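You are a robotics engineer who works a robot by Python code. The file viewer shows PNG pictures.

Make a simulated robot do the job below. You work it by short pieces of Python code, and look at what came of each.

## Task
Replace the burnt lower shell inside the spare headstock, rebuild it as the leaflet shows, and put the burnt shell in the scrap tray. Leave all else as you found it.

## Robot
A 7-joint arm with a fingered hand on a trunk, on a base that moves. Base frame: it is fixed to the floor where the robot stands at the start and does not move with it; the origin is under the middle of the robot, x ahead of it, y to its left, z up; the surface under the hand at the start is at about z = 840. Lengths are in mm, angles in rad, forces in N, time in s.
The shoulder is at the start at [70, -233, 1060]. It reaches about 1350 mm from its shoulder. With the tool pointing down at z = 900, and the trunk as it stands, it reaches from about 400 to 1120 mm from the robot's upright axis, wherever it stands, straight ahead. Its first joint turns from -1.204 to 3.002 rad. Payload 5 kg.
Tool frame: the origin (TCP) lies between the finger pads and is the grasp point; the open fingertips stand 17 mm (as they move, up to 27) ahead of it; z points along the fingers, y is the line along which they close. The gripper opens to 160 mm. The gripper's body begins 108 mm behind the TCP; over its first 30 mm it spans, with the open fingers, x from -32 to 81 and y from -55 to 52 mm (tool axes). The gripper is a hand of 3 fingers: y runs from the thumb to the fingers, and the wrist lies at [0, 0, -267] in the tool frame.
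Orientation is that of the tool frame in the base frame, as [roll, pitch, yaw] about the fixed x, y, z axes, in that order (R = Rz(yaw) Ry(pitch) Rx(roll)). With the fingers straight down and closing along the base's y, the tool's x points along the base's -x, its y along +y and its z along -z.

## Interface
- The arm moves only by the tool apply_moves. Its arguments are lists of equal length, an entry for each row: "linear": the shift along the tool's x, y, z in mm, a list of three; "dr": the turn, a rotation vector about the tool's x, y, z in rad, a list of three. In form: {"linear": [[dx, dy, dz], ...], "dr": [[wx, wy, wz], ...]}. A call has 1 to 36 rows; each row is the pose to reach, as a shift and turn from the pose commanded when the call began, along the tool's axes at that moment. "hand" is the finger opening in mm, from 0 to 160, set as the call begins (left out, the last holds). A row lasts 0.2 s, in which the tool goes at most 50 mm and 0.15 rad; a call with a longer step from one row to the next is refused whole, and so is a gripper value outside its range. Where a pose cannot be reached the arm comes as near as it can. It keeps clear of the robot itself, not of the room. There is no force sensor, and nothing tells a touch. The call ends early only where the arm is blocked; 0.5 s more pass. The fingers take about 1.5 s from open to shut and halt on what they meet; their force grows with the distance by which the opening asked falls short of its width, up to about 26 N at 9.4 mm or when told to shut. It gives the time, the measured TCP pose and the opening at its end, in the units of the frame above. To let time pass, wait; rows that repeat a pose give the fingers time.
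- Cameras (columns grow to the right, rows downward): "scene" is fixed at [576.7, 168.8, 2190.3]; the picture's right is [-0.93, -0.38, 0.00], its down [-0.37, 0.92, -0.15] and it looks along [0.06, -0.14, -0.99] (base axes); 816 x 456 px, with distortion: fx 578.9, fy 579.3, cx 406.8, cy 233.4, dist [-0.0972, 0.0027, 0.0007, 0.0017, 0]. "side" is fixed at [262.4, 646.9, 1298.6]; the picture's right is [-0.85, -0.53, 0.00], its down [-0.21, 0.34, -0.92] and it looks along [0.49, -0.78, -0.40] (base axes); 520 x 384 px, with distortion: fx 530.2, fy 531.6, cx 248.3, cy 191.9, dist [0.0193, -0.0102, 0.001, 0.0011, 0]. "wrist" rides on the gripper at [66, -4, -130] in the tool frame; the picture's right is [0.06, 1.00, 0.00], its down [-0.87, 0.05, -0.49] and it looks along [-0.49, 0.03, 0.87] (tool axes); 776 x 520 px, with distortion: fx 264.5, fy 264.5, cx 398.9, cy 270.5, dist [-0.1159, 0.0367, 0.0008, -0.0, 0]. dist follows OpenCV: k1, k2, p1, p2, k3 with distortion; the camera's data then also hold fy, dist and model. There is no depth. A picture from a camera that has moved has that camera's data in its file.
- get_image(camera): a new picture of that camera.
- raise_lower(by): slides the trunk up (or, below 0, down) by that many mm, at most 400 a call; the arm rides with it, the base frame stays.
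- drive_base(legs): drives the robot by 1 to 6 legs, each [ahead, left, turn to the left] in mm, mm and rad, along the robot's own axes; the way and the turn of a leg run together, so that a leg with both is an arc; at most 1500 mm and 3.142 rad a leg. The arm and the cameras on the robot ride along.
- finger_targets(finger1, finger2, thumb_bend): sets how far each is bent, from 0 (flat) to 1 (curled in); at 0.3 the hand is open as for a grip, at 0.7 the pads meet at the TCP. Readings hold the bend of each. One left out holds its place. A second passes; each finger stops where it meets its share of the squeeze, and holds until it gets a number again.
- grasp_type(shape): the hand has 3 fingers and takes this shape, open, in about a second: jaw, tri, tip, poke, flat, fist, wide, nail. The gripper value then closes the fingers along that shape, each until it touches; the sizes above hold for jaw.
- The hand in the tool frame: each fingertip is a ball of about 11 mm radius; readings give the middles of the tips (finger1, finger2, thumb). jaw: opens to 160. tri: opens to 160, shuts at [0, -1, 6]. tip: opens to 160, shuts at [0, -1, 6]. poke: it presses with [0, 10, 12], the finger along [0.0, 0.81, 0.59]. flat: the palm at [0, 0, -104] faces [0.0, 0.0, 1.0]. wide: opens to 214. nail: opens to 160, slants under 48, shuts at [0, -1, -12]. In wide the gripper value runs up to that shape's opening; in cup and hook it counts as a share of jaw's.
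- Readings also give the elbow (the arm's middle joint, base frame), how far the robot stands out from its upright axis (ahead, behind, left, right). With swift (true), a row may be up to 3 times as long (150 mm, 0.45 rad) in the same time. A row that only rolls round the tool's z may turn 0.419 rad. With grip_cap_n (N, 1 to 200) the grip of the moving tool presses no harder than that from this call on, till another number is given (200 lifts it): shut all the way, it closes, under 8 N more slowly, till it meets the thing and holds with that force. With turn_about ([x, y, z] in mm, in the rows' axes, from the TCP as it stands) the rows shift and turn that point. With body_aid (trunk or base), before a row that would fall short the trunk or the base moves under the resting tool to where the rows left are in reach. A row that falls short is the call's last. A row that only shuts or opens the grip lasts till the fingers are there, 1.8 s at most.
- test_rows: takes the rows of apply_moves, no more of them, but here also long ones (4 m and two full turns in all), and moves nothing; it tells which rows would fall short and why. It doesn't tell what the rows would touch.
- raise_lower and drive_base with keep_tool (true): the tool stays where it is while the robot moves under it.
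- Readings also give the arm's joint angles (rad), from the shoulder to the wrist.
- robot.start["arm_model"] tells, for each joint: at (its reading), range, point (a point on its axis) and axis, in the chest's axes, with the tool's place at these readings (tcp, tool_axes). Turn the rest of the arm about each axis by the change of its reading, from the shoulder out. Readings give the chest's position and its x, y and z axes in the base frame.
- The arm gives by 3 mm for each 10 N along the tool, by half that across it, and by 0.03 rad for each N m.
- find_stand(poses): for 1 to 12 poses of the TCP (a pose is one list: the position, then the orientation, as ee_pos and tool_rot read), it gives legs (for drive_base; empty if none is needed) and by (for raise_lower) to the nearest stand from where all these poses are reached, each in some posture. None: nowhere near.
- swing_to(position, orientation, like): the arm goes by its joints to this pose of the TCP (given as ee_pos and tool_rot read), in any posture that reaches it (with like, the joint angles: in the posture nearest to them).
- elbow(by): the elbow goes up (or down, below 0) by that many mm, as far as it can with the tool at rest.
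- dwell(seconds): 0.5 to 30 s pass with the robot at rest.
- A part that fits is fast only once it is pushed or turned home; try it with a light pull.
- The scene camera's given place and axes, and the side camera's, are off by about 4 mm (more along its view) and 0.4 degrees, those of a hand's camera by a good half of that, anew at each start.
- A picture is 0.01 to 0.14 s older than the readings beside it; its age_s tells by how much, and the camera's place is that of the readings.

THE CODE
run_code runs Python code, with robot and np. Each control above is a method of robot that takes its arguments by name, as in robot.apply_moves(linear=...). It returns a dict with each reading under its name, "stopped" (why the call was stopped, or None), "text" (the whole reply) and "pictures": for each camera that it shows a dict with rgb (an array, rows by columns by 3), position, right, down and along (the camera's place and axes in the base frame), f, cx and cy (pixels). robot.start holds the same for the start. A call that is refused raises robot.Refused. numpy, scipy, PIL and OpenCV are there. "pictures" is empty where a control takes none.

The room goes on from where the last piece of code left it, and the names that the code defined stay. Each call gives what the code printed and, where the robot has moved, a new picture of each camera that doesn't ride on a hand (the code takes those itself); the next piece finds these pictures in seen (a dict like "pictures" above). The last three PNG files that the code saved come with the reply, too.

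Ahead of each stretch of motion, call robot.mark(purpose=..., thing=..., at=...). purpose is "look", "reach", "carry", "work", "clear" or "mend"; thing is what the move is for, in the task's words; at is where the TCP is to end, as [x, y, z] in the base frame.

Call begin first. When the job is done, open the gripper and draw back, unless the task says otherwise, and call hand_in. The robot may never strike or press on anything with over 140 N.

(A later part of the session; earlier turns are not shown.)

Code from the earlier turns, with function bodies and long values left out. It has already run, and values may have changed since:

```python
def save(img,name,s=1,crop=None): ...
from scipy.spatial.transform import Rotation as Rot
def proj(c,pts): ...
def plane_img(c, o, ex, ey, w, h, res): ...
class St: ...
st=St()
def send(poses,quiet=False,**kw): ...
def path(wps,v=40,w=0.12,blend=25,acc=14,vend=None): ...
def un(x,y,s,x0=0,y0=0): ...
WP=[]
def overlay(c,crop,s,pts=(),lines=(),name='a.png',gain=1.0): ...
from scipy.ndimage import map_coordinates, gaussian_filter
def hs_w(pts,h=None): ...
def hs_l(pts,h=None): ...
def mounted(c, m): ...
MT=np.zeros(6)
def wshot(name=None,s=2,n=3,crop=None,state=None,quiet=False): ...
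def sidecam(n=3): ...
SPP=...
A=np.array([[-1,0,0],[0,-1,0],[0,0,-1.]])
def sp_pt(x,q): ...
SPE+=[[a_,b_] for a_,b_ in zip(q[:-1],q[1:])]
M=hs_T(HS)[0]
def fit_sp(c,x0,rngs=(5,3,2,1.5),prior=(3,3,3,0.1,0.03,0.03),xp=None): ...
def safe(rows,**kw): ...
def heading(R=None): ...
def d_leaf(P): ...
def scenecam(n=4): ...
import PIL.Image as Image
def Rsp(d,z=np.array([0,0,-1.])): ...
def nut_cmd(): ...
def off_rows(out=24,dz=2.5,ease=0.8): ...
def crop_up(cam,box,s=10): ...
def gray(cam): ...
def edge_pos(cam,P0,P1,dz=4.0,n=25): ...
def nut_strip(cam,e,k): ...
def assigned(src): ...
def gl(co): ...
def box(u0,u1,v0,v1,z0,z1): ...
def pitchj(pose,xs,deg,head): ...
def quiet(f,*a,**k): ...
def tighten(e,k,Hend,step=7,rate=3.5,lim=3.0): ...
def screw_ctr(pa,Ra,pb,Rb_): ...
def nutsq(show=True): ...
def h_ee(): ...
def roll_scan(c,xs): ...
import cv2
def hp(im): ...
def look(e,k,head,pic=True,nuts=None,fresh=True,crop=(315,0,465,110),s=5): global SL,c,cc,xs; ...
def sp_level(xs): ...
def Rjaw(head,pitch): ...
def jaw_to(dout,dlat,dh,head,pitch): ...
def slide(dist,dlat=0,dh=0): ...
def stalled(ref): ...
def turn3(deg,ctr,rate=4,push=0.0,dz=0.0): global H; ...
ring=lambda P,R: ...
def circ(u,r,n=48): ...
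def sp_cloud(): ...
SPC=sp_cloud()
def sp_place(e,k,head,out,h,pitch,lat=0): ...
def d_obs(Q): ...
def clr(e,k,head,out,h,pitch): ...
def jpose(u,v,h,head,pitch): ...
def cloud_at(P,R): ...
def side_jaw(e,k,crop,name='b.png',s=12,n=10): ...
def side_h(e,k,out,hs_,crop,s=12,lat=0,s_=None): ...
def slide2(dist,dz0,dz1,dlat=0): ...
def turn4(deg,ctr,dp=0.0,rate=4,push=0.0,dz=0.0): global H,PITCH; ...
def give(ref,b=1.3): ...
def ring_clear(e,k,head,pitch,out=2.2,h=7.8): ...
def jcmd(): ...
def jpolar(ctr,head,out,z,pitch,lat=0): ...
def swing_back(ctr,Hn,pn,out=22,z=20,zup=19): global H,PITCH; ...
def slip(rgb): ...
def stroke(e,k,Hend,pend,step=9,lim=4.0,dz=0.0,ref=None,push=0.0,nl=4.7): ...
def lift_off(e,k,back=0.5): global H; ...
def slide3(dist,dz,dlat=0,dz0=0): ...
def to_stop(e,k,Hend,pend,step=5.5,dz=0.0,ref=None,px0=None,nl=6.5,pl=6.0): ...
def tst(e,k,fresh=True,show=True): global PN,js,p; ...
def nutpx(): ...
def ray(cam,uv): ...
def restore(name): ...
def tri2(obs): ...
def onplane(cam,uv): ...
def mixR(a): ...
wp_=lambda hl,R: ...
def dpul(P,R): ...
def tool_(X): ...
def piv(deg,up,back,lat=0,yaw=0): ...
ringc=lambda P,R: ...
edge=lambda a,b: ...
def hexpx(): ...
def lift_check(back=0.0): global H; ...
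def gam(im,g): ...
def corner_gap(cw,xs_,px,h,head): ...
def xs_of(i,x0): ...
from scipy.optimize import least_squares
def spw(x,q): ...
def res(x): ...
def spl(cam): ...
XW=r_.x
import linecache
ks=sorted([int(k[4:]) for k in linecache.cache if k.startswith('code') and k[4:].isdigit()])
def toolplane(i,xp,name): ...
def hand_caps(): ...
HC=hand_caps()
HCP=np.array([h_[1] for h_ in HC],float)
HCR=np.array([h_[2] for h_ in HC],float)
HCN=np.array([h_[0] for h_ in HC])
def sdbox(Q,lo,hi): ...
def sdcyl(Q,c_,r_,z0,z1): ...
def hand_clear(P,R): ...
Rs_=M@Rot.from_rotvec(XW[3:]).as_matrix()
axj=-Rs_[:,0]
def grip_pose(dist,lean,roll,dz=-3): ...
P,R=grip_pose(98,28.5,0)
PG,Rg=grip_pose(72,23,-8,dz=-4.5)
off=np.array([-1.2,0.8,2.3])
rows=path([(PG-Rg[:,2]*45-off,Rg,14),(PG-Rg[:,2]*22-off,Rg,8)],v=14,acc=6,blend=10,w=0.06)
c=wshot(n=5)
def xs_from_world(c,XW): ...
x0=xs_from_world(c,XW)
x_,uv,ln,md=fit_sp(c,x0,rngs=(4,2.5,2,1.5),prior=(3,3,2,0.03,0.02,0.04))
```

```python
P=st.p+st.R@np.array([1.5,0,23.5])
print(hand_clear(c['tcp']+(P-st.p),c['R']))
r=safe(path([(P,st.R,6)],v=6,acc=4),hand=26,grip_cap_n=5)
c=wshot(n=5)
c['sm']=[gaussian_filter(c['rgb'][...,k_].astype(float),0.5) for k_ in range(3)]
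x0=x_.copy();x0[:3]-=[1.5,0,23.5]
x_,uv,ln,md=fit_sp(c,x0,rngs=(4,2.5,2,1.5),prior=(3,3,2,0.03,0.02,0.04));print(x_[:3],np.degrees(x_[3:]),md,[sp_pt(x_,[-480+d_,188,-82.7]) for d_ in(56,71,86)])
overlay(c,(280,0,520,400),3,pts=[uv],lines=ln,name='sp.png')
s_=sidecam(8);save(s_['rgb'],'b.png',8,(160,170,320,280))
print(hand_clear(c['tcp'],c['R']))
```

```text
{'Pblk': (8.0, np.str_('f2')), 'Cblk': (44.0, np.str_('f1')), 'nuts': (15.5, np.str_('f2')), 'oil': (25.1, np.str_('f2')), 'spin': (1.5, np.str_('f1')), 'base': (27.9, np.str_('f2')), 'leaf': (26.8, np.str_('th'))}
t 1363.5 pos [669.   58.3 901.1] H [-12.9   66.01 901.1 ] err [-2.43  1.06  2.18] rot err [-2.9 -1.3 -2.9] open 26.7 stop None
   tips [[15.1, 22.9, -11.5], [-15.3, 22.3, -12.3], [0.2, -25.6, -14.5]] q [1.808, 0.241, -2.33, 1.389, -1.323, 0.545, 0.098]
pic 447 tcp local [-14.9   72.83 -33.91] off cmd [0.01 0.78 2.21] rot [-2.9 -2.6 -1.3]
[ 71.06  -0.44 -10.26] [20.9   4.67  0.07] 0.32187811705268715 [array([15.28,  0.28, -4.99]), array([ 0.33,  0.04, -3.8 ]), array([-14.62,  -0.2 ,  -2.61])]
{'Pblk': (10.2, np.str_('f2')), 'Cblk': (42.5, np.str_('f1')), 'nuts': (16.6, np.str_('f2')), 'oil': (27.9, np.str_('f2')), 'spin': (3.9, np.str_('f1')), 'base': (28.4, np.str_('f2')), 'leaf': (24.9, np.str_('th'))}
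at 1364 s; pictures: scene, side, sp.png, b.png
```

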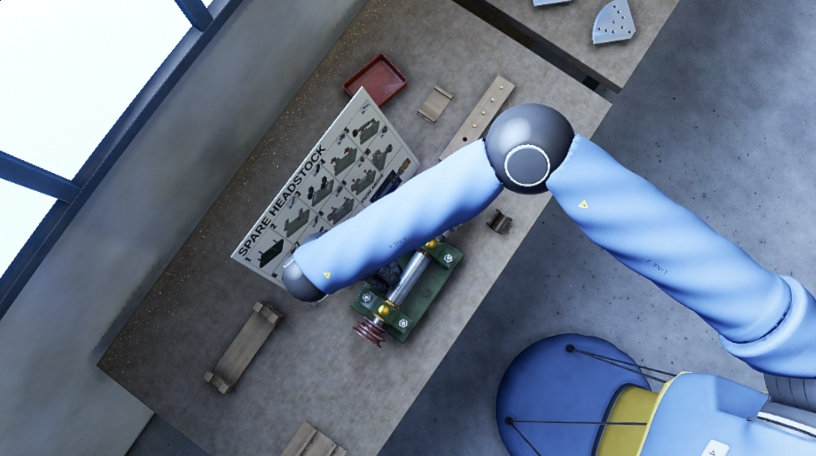

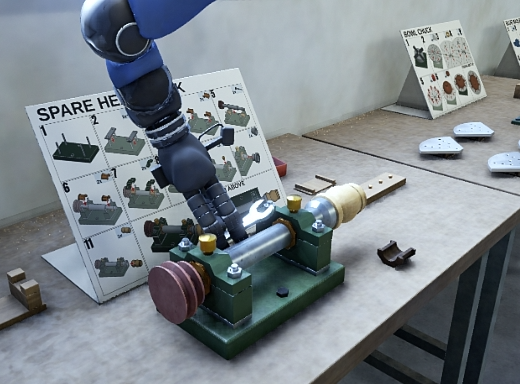

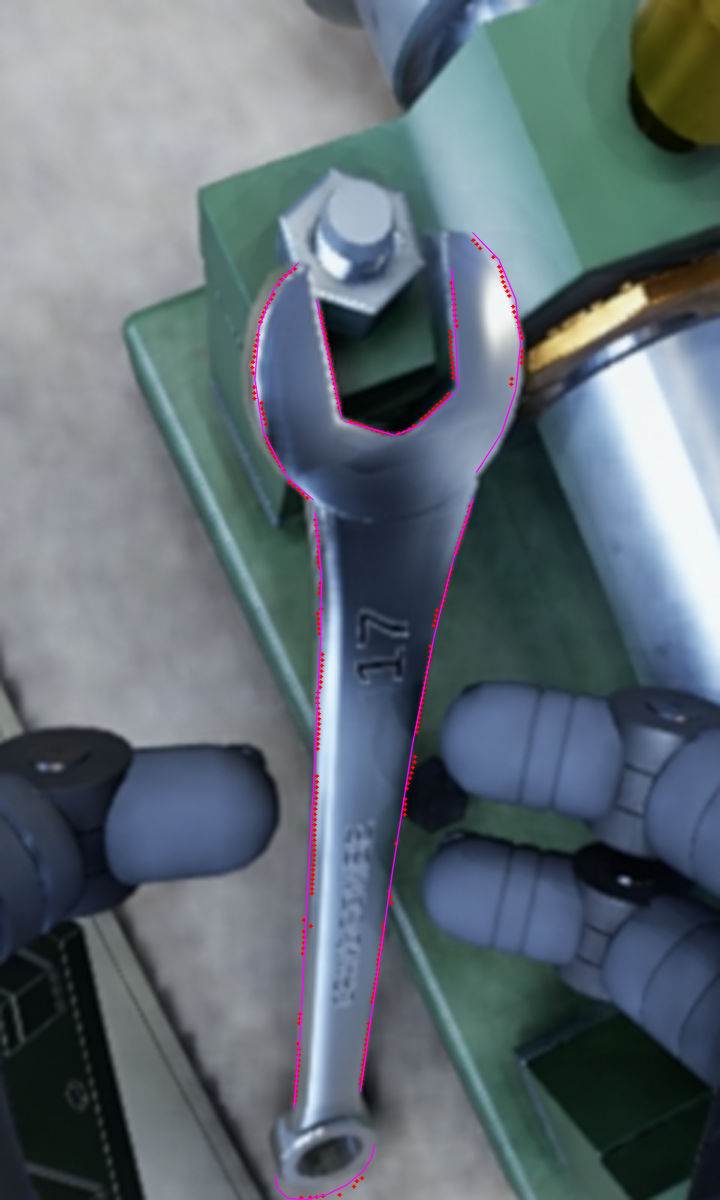

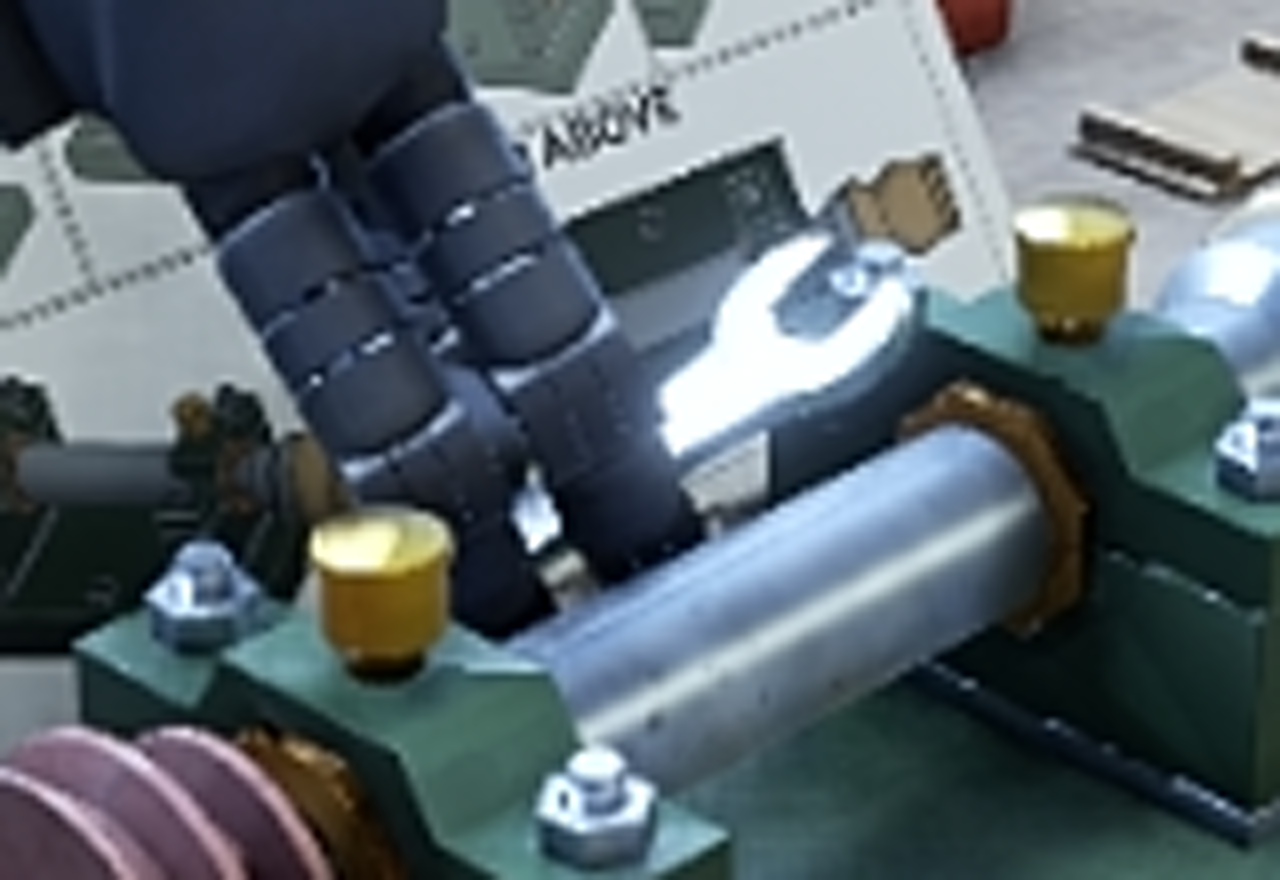

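```python
P=st.p+st.R@np.array([0,0,2.5])
r=send([(P,st.R)],quiet=True)
r=send([(P,st.R)]*3,hand=0,grip_cap_n=6)
c=wshot(n=5)
c['sm']=[gaussian_filter(c['rgb'][...,k_].astype(float),0.5) for k_ in range(3)]
x0=x_.copy();x0[:3]-=[0,0,2.5]
x_,uv,ln,md=fit_sp(c,x0,rngs=(6,4,2.5,2,1.5),prior=(3,3,2,0.1,0.04,0.04));print(x_[:3],np.degrees(x_[3:]),md,[sp_pt(x_,[-480+d_,188,-82.7]) for d_ in(56,71,86)])
overlay(c,(280,0,520,420),3,pts=[uv],lines=ln,name='sp.png')
s_=sidecam(8);save(s_['rgb'],'b.png',8,(160,170,320,280))
```

```text
t 1365.8 pos [670.6  57.5 899. ] H [-13.33  67.75 899.  ] err [0.02 0.82 2.36] rot err [-4.  -2.7 -1.1] open 13.5 stop None
   tips [[14.8, 16.9, -11.1], [-15.6, 14.7, -14.1], [0.0, -19.7, -12.5]] q [1.815, 0.239, -2.342, 1.396, -1.311, 0.55, 0.106]
pic 448 tcp local [-15.57  70.96 -35.96] off cmd [ 0.08 -0.37  2.45] rot [-4.  -4.9 -1.7]
[ 69.85  -0.8  -11.04] [24.41  5.95 -0.91] 0.35951534456953005 [array([14.24,  0.4 , -4.3 ]), array([-0.67,  0.31, -2.74]), array([-15.59,   0.21,  -1.18])]
at 1368 s; pictures: scene, side, sp.png, b.png
```

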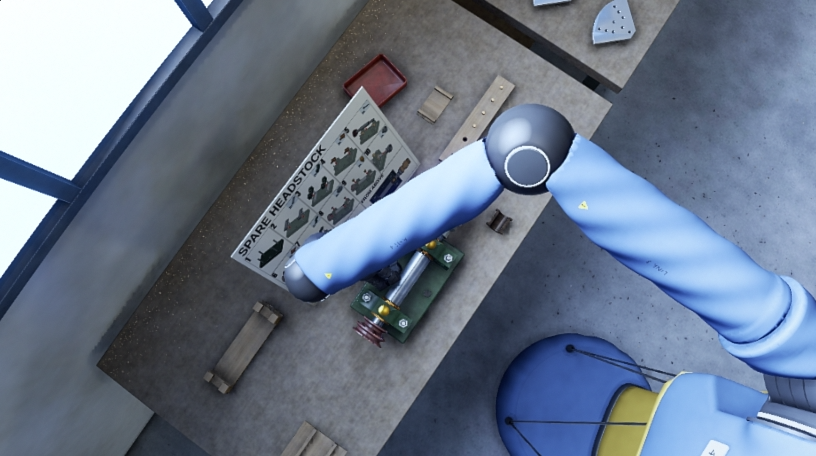

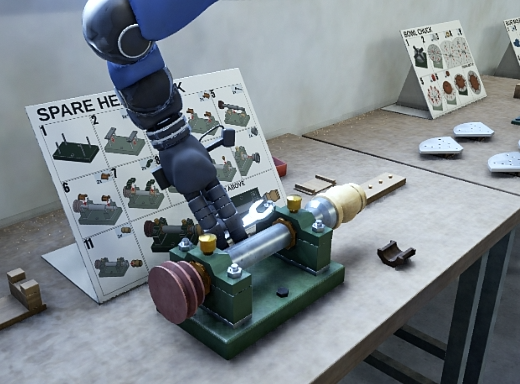

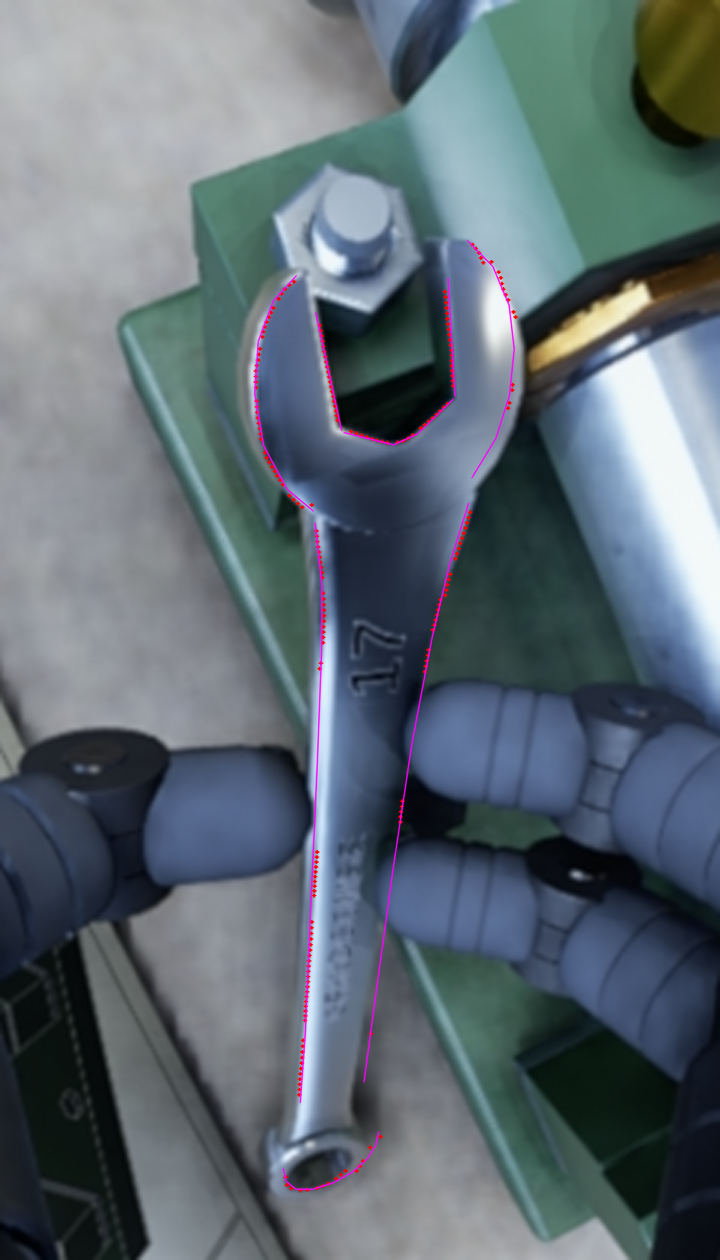

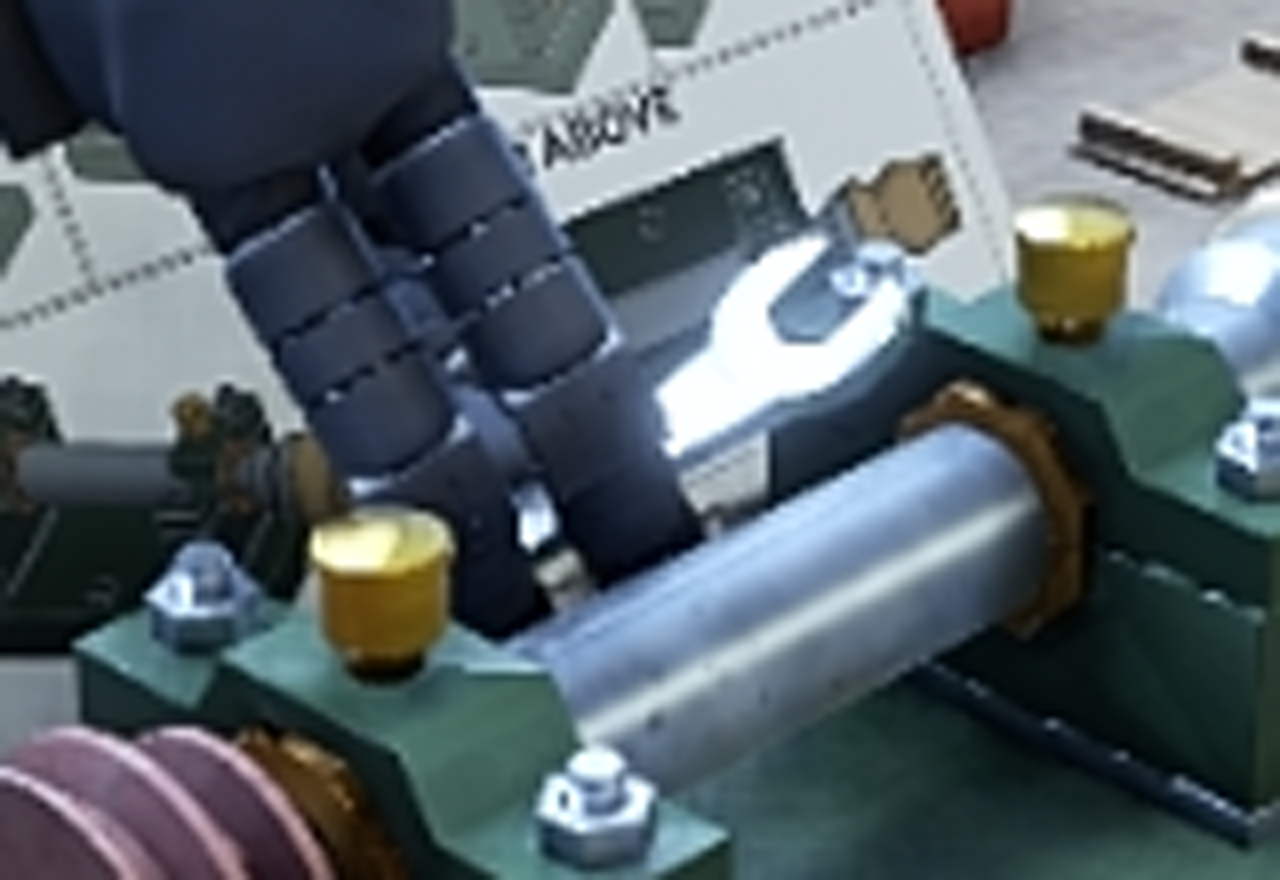

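```python
p0=st.p.copy();up=-st.R[:,2]
robot.mark(purpose='mend',thing='spanner',at=list(p0+up*9))
r=send([(p0+up*z_,st.R) for z_ in(0.7,2,4,6.5,8.3,9)],hand=0,grip_cap_n=8)
c=wshot(n=5)
c['sm']=[gaussian_filter(c['rgb'][...,k_].astype(float),0.5) for k_ in range(3)]
x0=x_.copy()
x_,uv,ln,md=fit_sp(c,x0,rngs=(6,4,2.5,2,1.5),prior=(3,3,3,0.1,0.06,0.04));print(x_[:3],np.degrees(x_[3:]),md,[sp_pt(x_,[-480+d_,188,-82.7]) for d_ in(56,71,86)])
overlay(c,(280,0,520,420),3,pts=[uv],lines=ln,name='sp.png')
s_=sidecam(8);save(s_['rgb'],'b.png',8,(160,170,320,280))
```

```text
t 1369.8 pos [673.6  61.  908.3] H [ -9.26  69.91 908.3 ] err [-0.07  2.29  3.46] rot err [-4.  -2.7 -1.1] open 7.6 stop None
   tips [[14.3, 13.9, -13.0], [-14.7, 11.6, -13.0], [-0.1, -16.0, -13.9]] q [1.822, 0.232, -2.339, 1.388, -1.319, 0.56, 0.098]
pic 449 tcp local [-10.91  74.58 -26.02] off cmd [2.1  0.67 4.18] rot [-2.8 -3.6 -2.5]
[70.01 -0.66 -8.45] [32.    6.43 -2.3 ] 0.4463452280156689 [array([14.54,  1.18, -0.77]), array([-0.35,  1.29,  0.99]), array([-15.25,   1.41,   2.75])]
at 1372 s; pictures: scene, side, sp.png, b.png
```

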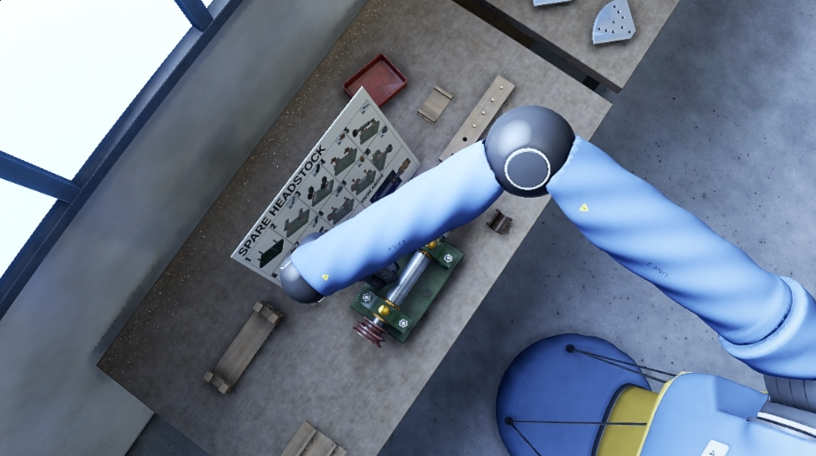

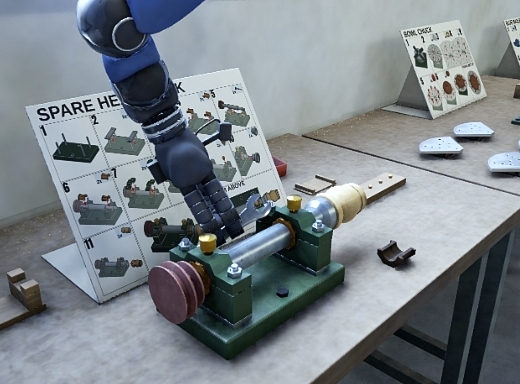

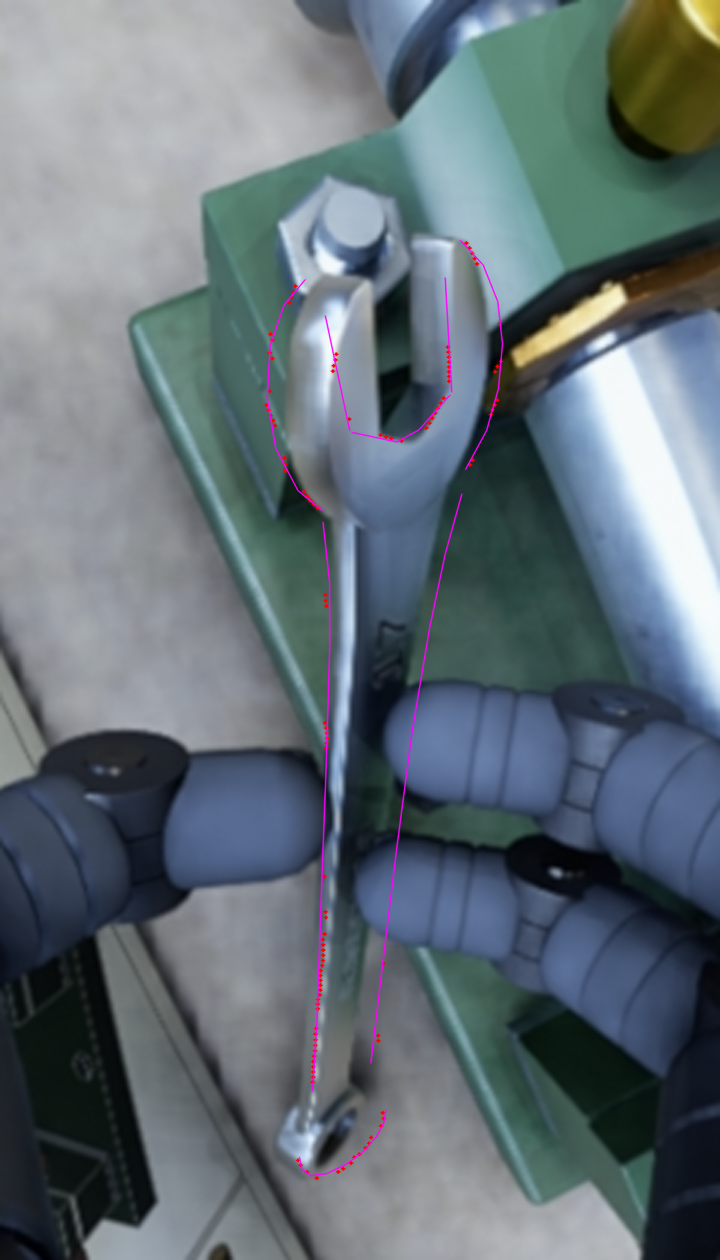

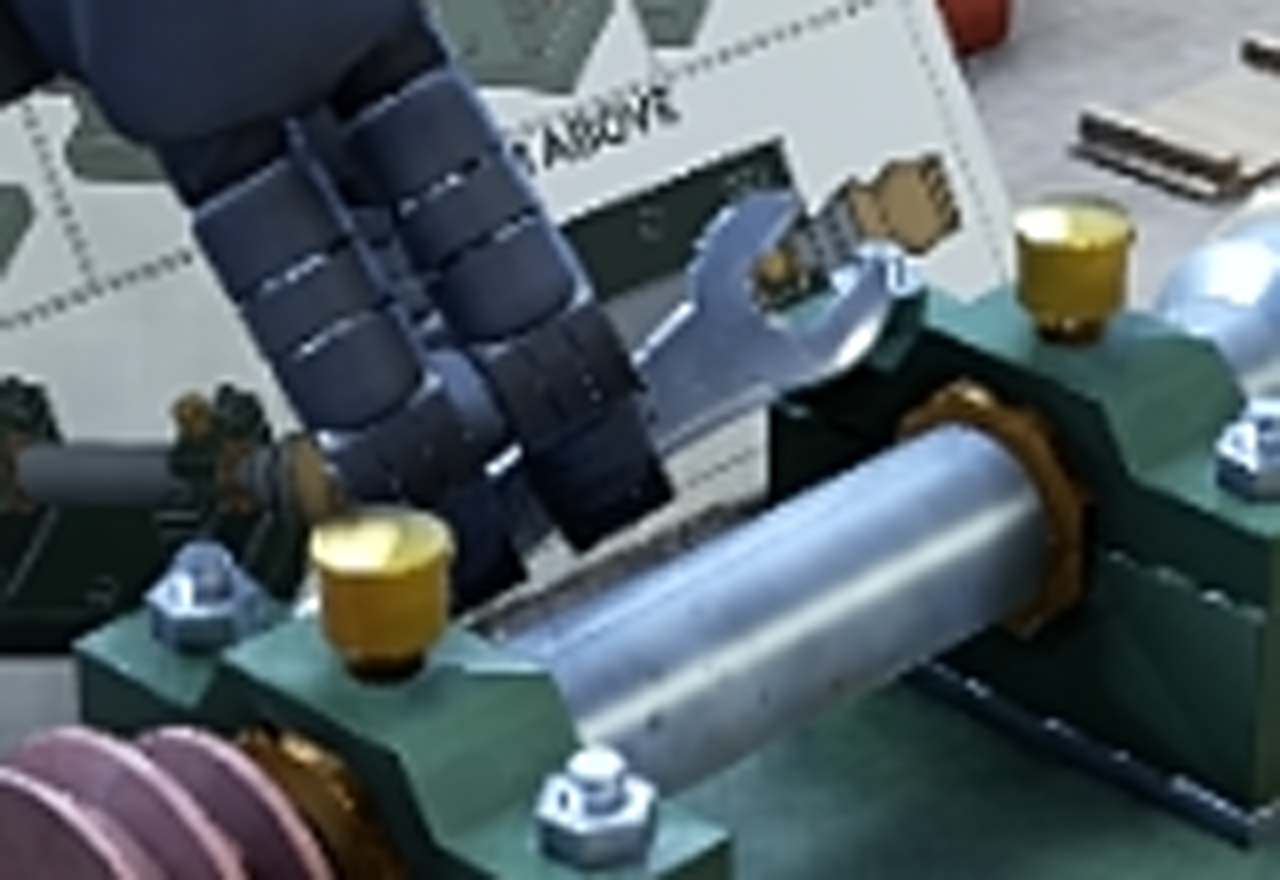

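```python
cw=c
s_=sidecam(14);sc2=scenecam(14)
def tw(x,q): return cw['tcp']+cw['R']@sp_pt(x,q)
# wrist picture points (3x crop from 280,0), side picture points (8x crop from 160,170)
obs=[(cw,un(372,283,3,280,0),SPP['tipF']),(cw,un(452,238,3,280,0),SPP['tipN']),(cw,un(380,432,3,280,0),SPP['corF']),(cw,un(449,386,3,280,0),SPP['corN']),(cw,un(392,655,3,280,0),SPP['one']+[-3,0,0]),(cw,un(338,1132,3,280,0),SPP['ring'])]
obs_s=[(s_,un(795,195,8,160,170),SPP['tipF']),(s_,un(875,252,8,160,170),SPP['tipN']),(s_,un(752,262,8,160,170),SPP['corF']),(s_,un(805,322,8,160,170),SPP['corN'])]
def res(x): return np.concatenate([proj(cam,[tw(x,q)])[0]-uv for cam,uv,q in obs]+[(proj(cam,[tw(x,q)])[0]-uv)*1.0 for cam,uv,q in obs_s])
x0=np.array([70,-1,-8,np.radians(58),0.1,0]);r_=least_squares(res,x0,loss='soft_l1');xr=r_.x
print(xr[:3],Rot.from_rotvec(xr[3:]).as_euler('xyz',degrees=True),np.round(res(xr).reshape(-1,2),1).tolist())
print([np.round(sp_pt(xr,[-480+d_,188,-82.7]),1) for d_ in(56,71,86)])
for n,Q in SPC.items():
    W_=hs_l(np.array([tw(xr,q) for q in Q]));print(n,W_.min(0),W_.max(0),{k:round(float(v),1) for k,v in d_obs(W_).items()})
def spl(cam): return [proj(cam,[tw(xr,q) for q in e]) for e in [[SPP['tipN'],SPP['corN']],[SPP['tipF'],SPP['corF']]]+SPE]
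overlay(cw,(340,230,460,410),7,lines=spl(cw),name='a.png',gain=1.3);overlay(s_,(200,185,300,260),12,lines=spl(s_),name='b.png');overlay(sc2,(330,220,430,295),10,lines=spl(sc2),name='c.png')
```

```text
[ 70.37   0.64 -14.13] [56.79  8.07  0.88] [[-0.4, -0.7], [0.3, -0.2], [0.7, 0.9], [-0.2, -0.1], [-0.9, 1.1], [0.2, -0.2], [0.7, -0.3], [0.6, 0.0], [-0.9, 1.0], [1.5, 0.4]]
[array([15.1,  0.6, -4.7]), array([ 0.3,  0.4, -2.6]), array([-14.6,   0.2,  -0.4])]
head [-81.05  32.35  -4.94] [-48.17  69.45  31.01] {'hump': 4.3, 'flat': -0.6, 'pul': 167.2, 'pul1': 167.2, 'oil': 23.8, 'leaf': 111.9, 'studPf': 128.9}
shank [-53.93  43.75 -77.11] [ 62.7  115.72  11.4 ] {'hump': 13.4, 'flat': 14.1, 'pul': 72.9, 'pul1': 70.0, 'oil': 44.5, 'leaf': 34.0, 'studPf': 51.7}
ring [ 64.67 101.66 -96.75] [ 93.25 131.13 -67.48] {'hump': 7.6, 'flat': 39.7, 'pul': 83.8, 'pul1': 83.8, 'oil': 91.0, 'leaf': 12.4, 'studPf': 49.3}
at 1375 s; pictures: a.png, b.png, c.png
```

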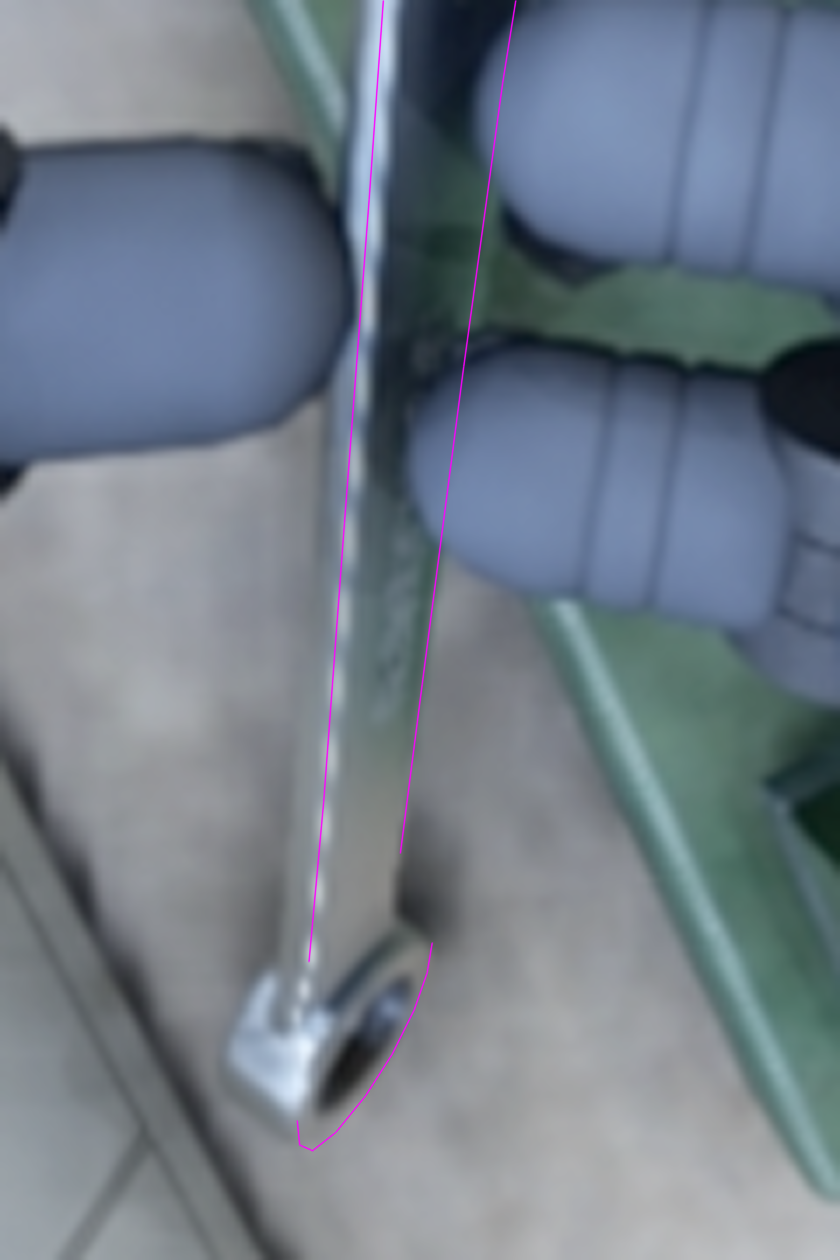

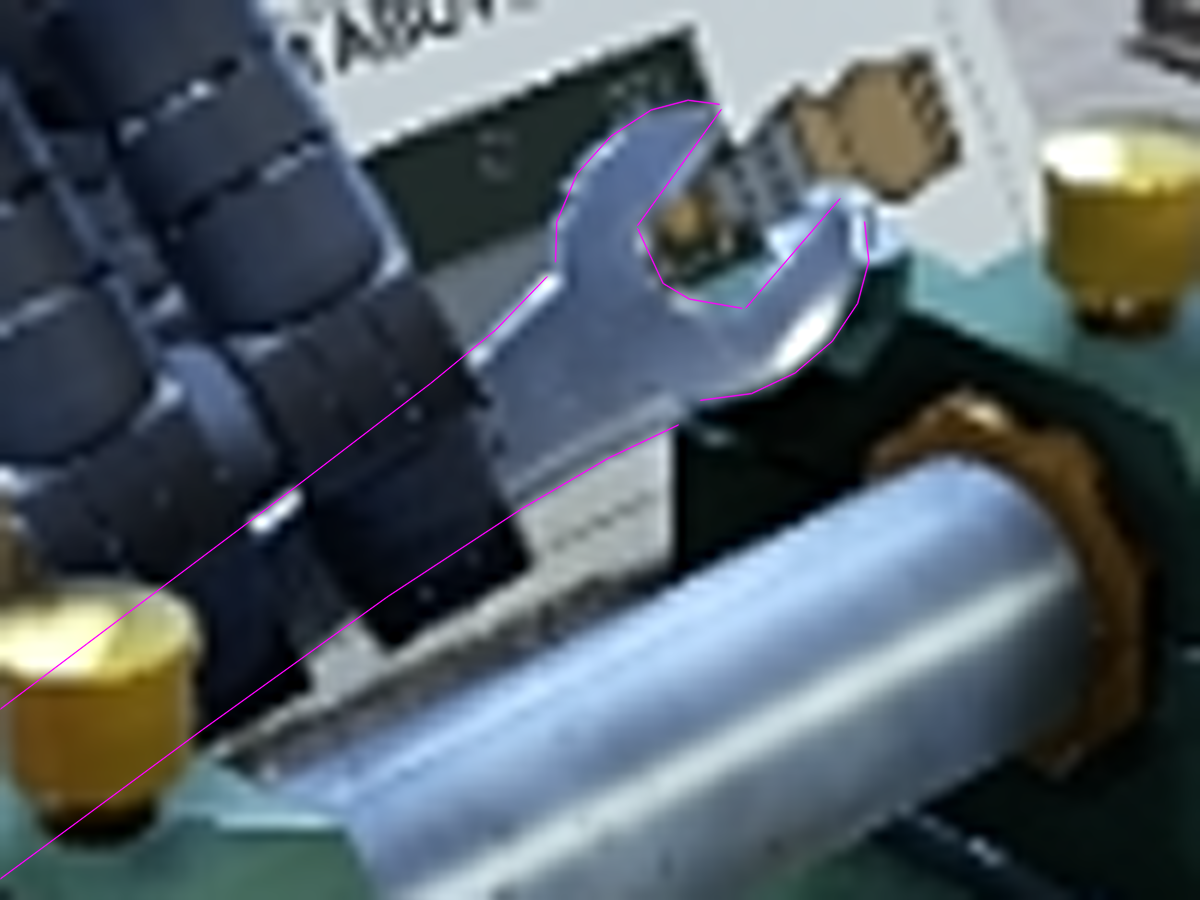

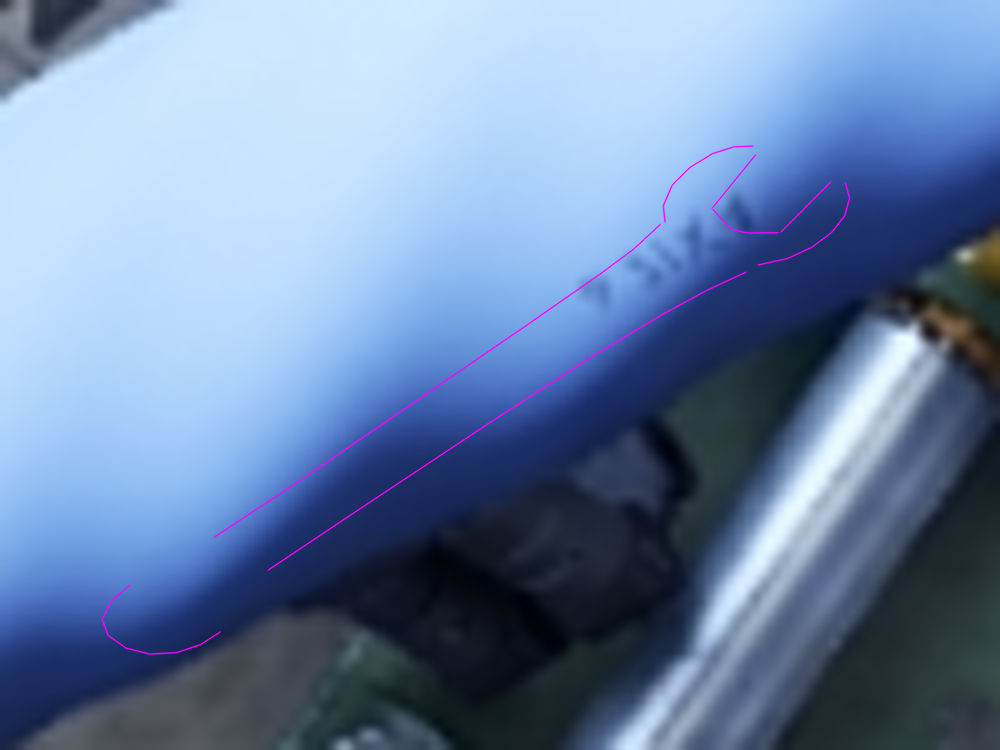

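```python
def toolplane(i,xp,name):
    c=mounted(WP[i],MT);R=WP[i]['R'];p=WP[i]['tcp']
    im=plane_img(c,p+R@np.array([xp,-100,40.]),R[:,1],-R[:,2],200,150,0.17).copy()
    im=(255*(im/255.)**(1/1.6)).astype(np.uint8)
    for y in range(-100,101,20): cv2.line(im,(int((y+100)/.17),0),(int((y+100)/.17),im.shape[0]),(255,255,0),1);cv2.putText(im,str(y),(int((y+100)/.17)+2,14),0,.5,(255,0,0),1)
    for z in range(40,-111,-20): cv2.line(im,(0,int((40-z)/.17)),(im.shape[1],int((40-z)/.17)),(255,255,0),1);cv2.putText(im,str(z),(2,int((40-z)/.17)-2),0,.5,(255,0,0),1)
    Image.fromarray(im).save(name)
toolplane(420,27,'a.png');toolplane(420,13,'b.png')
for i in range(418,425): print(i,WP[i]['tips'],np.round(hs_l(WP[i]['tcp'])))
save(np.concatenate([WP[i]['rgb'][0:460,300:500] for i in (420,421,422,423)],1),'c.png',2)
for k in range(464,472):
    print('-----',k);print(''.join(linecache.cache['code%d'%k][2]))
```

```text
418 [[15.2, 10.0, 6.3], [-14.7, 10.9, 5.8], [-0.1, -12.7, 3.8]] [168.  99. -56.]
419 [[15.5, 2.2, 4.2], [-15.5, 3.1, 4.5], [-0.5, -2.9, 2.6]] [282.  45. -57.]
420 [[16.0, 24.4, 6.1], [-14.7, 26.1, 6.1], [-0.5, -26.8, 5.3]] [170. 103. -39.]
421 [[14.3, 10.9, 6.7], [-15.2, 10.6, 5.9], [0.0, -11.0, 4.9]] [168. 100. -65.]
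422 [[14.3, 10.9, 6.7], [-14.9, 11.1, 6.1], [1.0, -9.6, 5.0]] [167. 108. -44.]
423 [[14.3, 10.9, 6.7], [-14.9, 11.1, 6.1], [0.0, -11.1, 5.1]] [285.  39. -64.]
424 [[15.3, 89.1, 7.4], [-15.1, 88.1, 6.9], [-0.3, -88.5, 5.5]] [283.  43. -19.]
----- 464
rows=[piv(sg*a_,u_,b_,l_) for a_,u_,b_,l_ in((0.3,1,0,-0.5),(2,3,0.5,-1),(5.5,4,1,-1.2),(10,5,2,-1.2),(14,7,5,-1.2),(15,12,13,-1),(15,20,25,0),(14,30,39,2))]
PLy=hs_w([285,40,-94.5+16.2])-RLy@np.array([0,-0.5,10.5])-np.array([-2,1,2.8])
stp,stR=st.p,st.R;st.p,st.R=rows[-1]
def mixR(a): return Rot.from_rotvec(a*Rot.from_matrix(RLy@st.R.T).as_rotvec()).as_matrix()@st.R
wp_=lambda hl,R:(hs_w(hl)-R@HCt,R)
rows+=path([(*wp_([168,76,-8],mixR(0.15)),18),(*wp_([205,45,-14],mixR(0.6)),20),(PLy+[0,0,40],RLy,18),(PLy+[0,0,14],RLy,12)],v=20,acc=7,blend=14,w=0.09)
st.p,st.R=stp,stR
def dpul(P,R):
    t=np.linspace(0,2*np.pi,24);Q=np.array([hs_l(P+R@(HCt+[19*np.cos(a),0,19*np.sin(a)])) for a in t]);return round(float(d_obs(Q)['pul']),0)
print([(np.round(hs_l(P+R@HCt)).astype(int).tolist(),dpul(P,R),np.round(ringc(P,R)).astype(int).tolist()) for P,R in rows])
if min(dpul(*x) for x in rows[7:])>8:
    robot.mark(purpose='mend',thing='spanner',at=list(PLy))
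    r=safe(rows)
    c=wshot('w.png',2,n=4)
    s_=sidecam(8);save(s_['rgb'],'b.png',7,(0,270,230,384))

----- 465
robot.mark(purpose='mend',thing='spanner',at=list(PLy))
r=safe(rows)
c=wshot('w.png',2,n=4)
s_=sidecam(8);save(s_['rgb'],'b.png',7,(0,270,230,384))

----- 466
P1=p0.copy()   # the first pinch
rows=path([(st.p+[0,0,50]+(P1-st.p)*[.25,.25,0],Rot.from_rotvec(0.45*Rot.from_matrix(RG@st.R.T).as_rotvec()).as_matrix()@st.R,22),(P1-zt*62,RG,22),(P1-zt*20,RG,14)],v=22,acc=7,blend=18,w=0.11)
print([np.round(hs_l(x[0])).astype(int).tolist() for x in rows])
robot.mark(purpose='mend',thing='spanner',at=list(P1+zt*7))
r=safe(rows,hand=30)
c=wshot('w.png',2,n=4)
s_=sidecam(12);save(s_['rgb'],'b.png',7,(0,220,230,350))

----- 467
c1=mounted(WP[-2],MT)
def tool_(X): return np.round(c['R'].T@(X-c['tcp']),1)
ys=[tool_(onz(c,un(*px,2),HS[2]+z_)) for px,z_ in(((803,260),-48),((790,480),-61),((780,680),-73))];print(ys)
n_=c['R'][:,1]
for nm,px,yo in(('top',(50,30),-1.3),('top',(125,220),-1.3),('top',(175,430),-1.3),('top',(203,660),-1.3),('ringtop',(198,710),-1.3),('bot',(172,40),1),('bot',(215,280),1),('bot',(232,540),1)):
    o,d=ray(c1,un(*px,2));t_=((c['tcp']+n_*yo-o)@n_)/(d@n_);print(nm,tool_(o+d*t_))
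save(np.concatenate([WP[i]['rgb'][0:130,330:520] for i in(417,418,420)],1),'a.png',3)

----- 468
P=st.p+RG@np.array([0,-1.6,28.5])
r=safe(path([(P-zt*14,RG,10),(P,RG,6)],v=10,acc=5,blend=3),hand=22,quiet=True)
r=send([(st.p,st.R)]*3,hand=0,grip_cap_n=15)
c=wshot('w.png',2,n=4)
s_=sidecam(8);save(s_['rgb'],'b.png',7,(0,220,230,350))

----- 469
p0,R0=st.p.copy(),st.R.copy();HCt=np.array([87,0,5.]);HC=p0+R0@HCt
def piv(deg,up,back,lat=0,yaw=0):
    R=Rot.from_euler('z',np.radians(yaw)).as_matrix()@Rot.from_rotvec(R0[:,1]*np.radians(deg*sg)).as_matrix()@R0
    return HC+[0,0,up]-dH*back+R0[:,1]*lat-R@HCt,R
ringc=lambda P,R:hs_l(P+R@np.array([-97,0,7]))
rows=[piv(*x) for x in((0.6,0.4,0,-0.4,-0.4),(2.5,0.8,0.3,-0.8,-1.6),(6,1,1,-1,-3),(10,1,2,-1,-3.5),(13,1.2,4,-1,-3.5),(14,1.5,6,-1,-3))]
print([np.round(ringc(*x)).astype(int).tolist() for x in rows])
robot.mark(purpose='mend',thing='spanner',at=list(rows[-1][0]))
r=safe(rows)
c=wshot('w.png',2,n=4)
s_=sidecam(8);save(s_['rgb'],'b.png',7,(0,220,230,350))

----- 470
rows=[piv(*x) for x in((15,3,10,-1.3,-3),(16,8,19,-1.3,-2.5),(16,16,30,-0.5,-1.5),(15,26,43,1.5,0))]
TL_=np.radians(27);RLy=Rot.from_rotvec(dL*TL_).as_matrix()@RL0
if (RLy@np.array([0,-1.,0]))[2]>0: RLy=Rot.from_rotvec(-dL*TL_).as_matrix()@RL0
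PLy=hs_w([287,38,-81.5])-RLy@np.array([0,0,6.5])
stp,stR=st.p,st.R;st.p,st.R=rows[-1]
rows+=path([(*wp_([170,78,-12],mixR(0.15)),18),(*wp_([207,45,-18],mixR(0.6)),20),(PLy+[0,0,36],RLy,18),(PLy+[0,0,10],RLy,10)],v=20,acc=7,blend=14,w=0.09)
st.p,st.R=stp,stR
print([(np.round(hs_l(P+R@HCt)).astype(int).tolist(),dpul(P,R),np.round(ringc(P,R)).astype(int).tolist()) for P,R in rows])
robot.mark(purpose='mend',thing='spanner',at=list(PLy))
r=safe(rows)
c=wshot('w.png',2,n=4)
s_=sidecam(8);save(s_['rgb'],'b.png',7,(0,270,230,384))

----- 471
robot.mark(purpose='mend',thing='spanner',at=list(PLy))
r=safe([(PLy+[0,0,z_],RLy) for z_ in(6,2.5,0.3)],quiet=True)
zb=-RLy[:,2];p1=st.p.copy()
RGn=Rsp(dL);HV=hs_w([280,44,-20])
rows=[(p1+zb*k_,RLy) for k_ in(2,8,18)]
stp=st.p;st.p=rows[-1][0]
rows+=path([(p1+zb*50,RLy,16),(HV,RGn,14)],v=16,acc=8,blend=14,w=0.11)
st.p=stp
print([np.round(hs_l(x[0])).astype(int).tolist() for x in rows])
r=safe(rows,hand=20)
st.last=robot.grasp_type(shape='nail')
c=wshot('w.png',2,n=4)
at 1375 s; pictures: a.png, b.png, c.png
```

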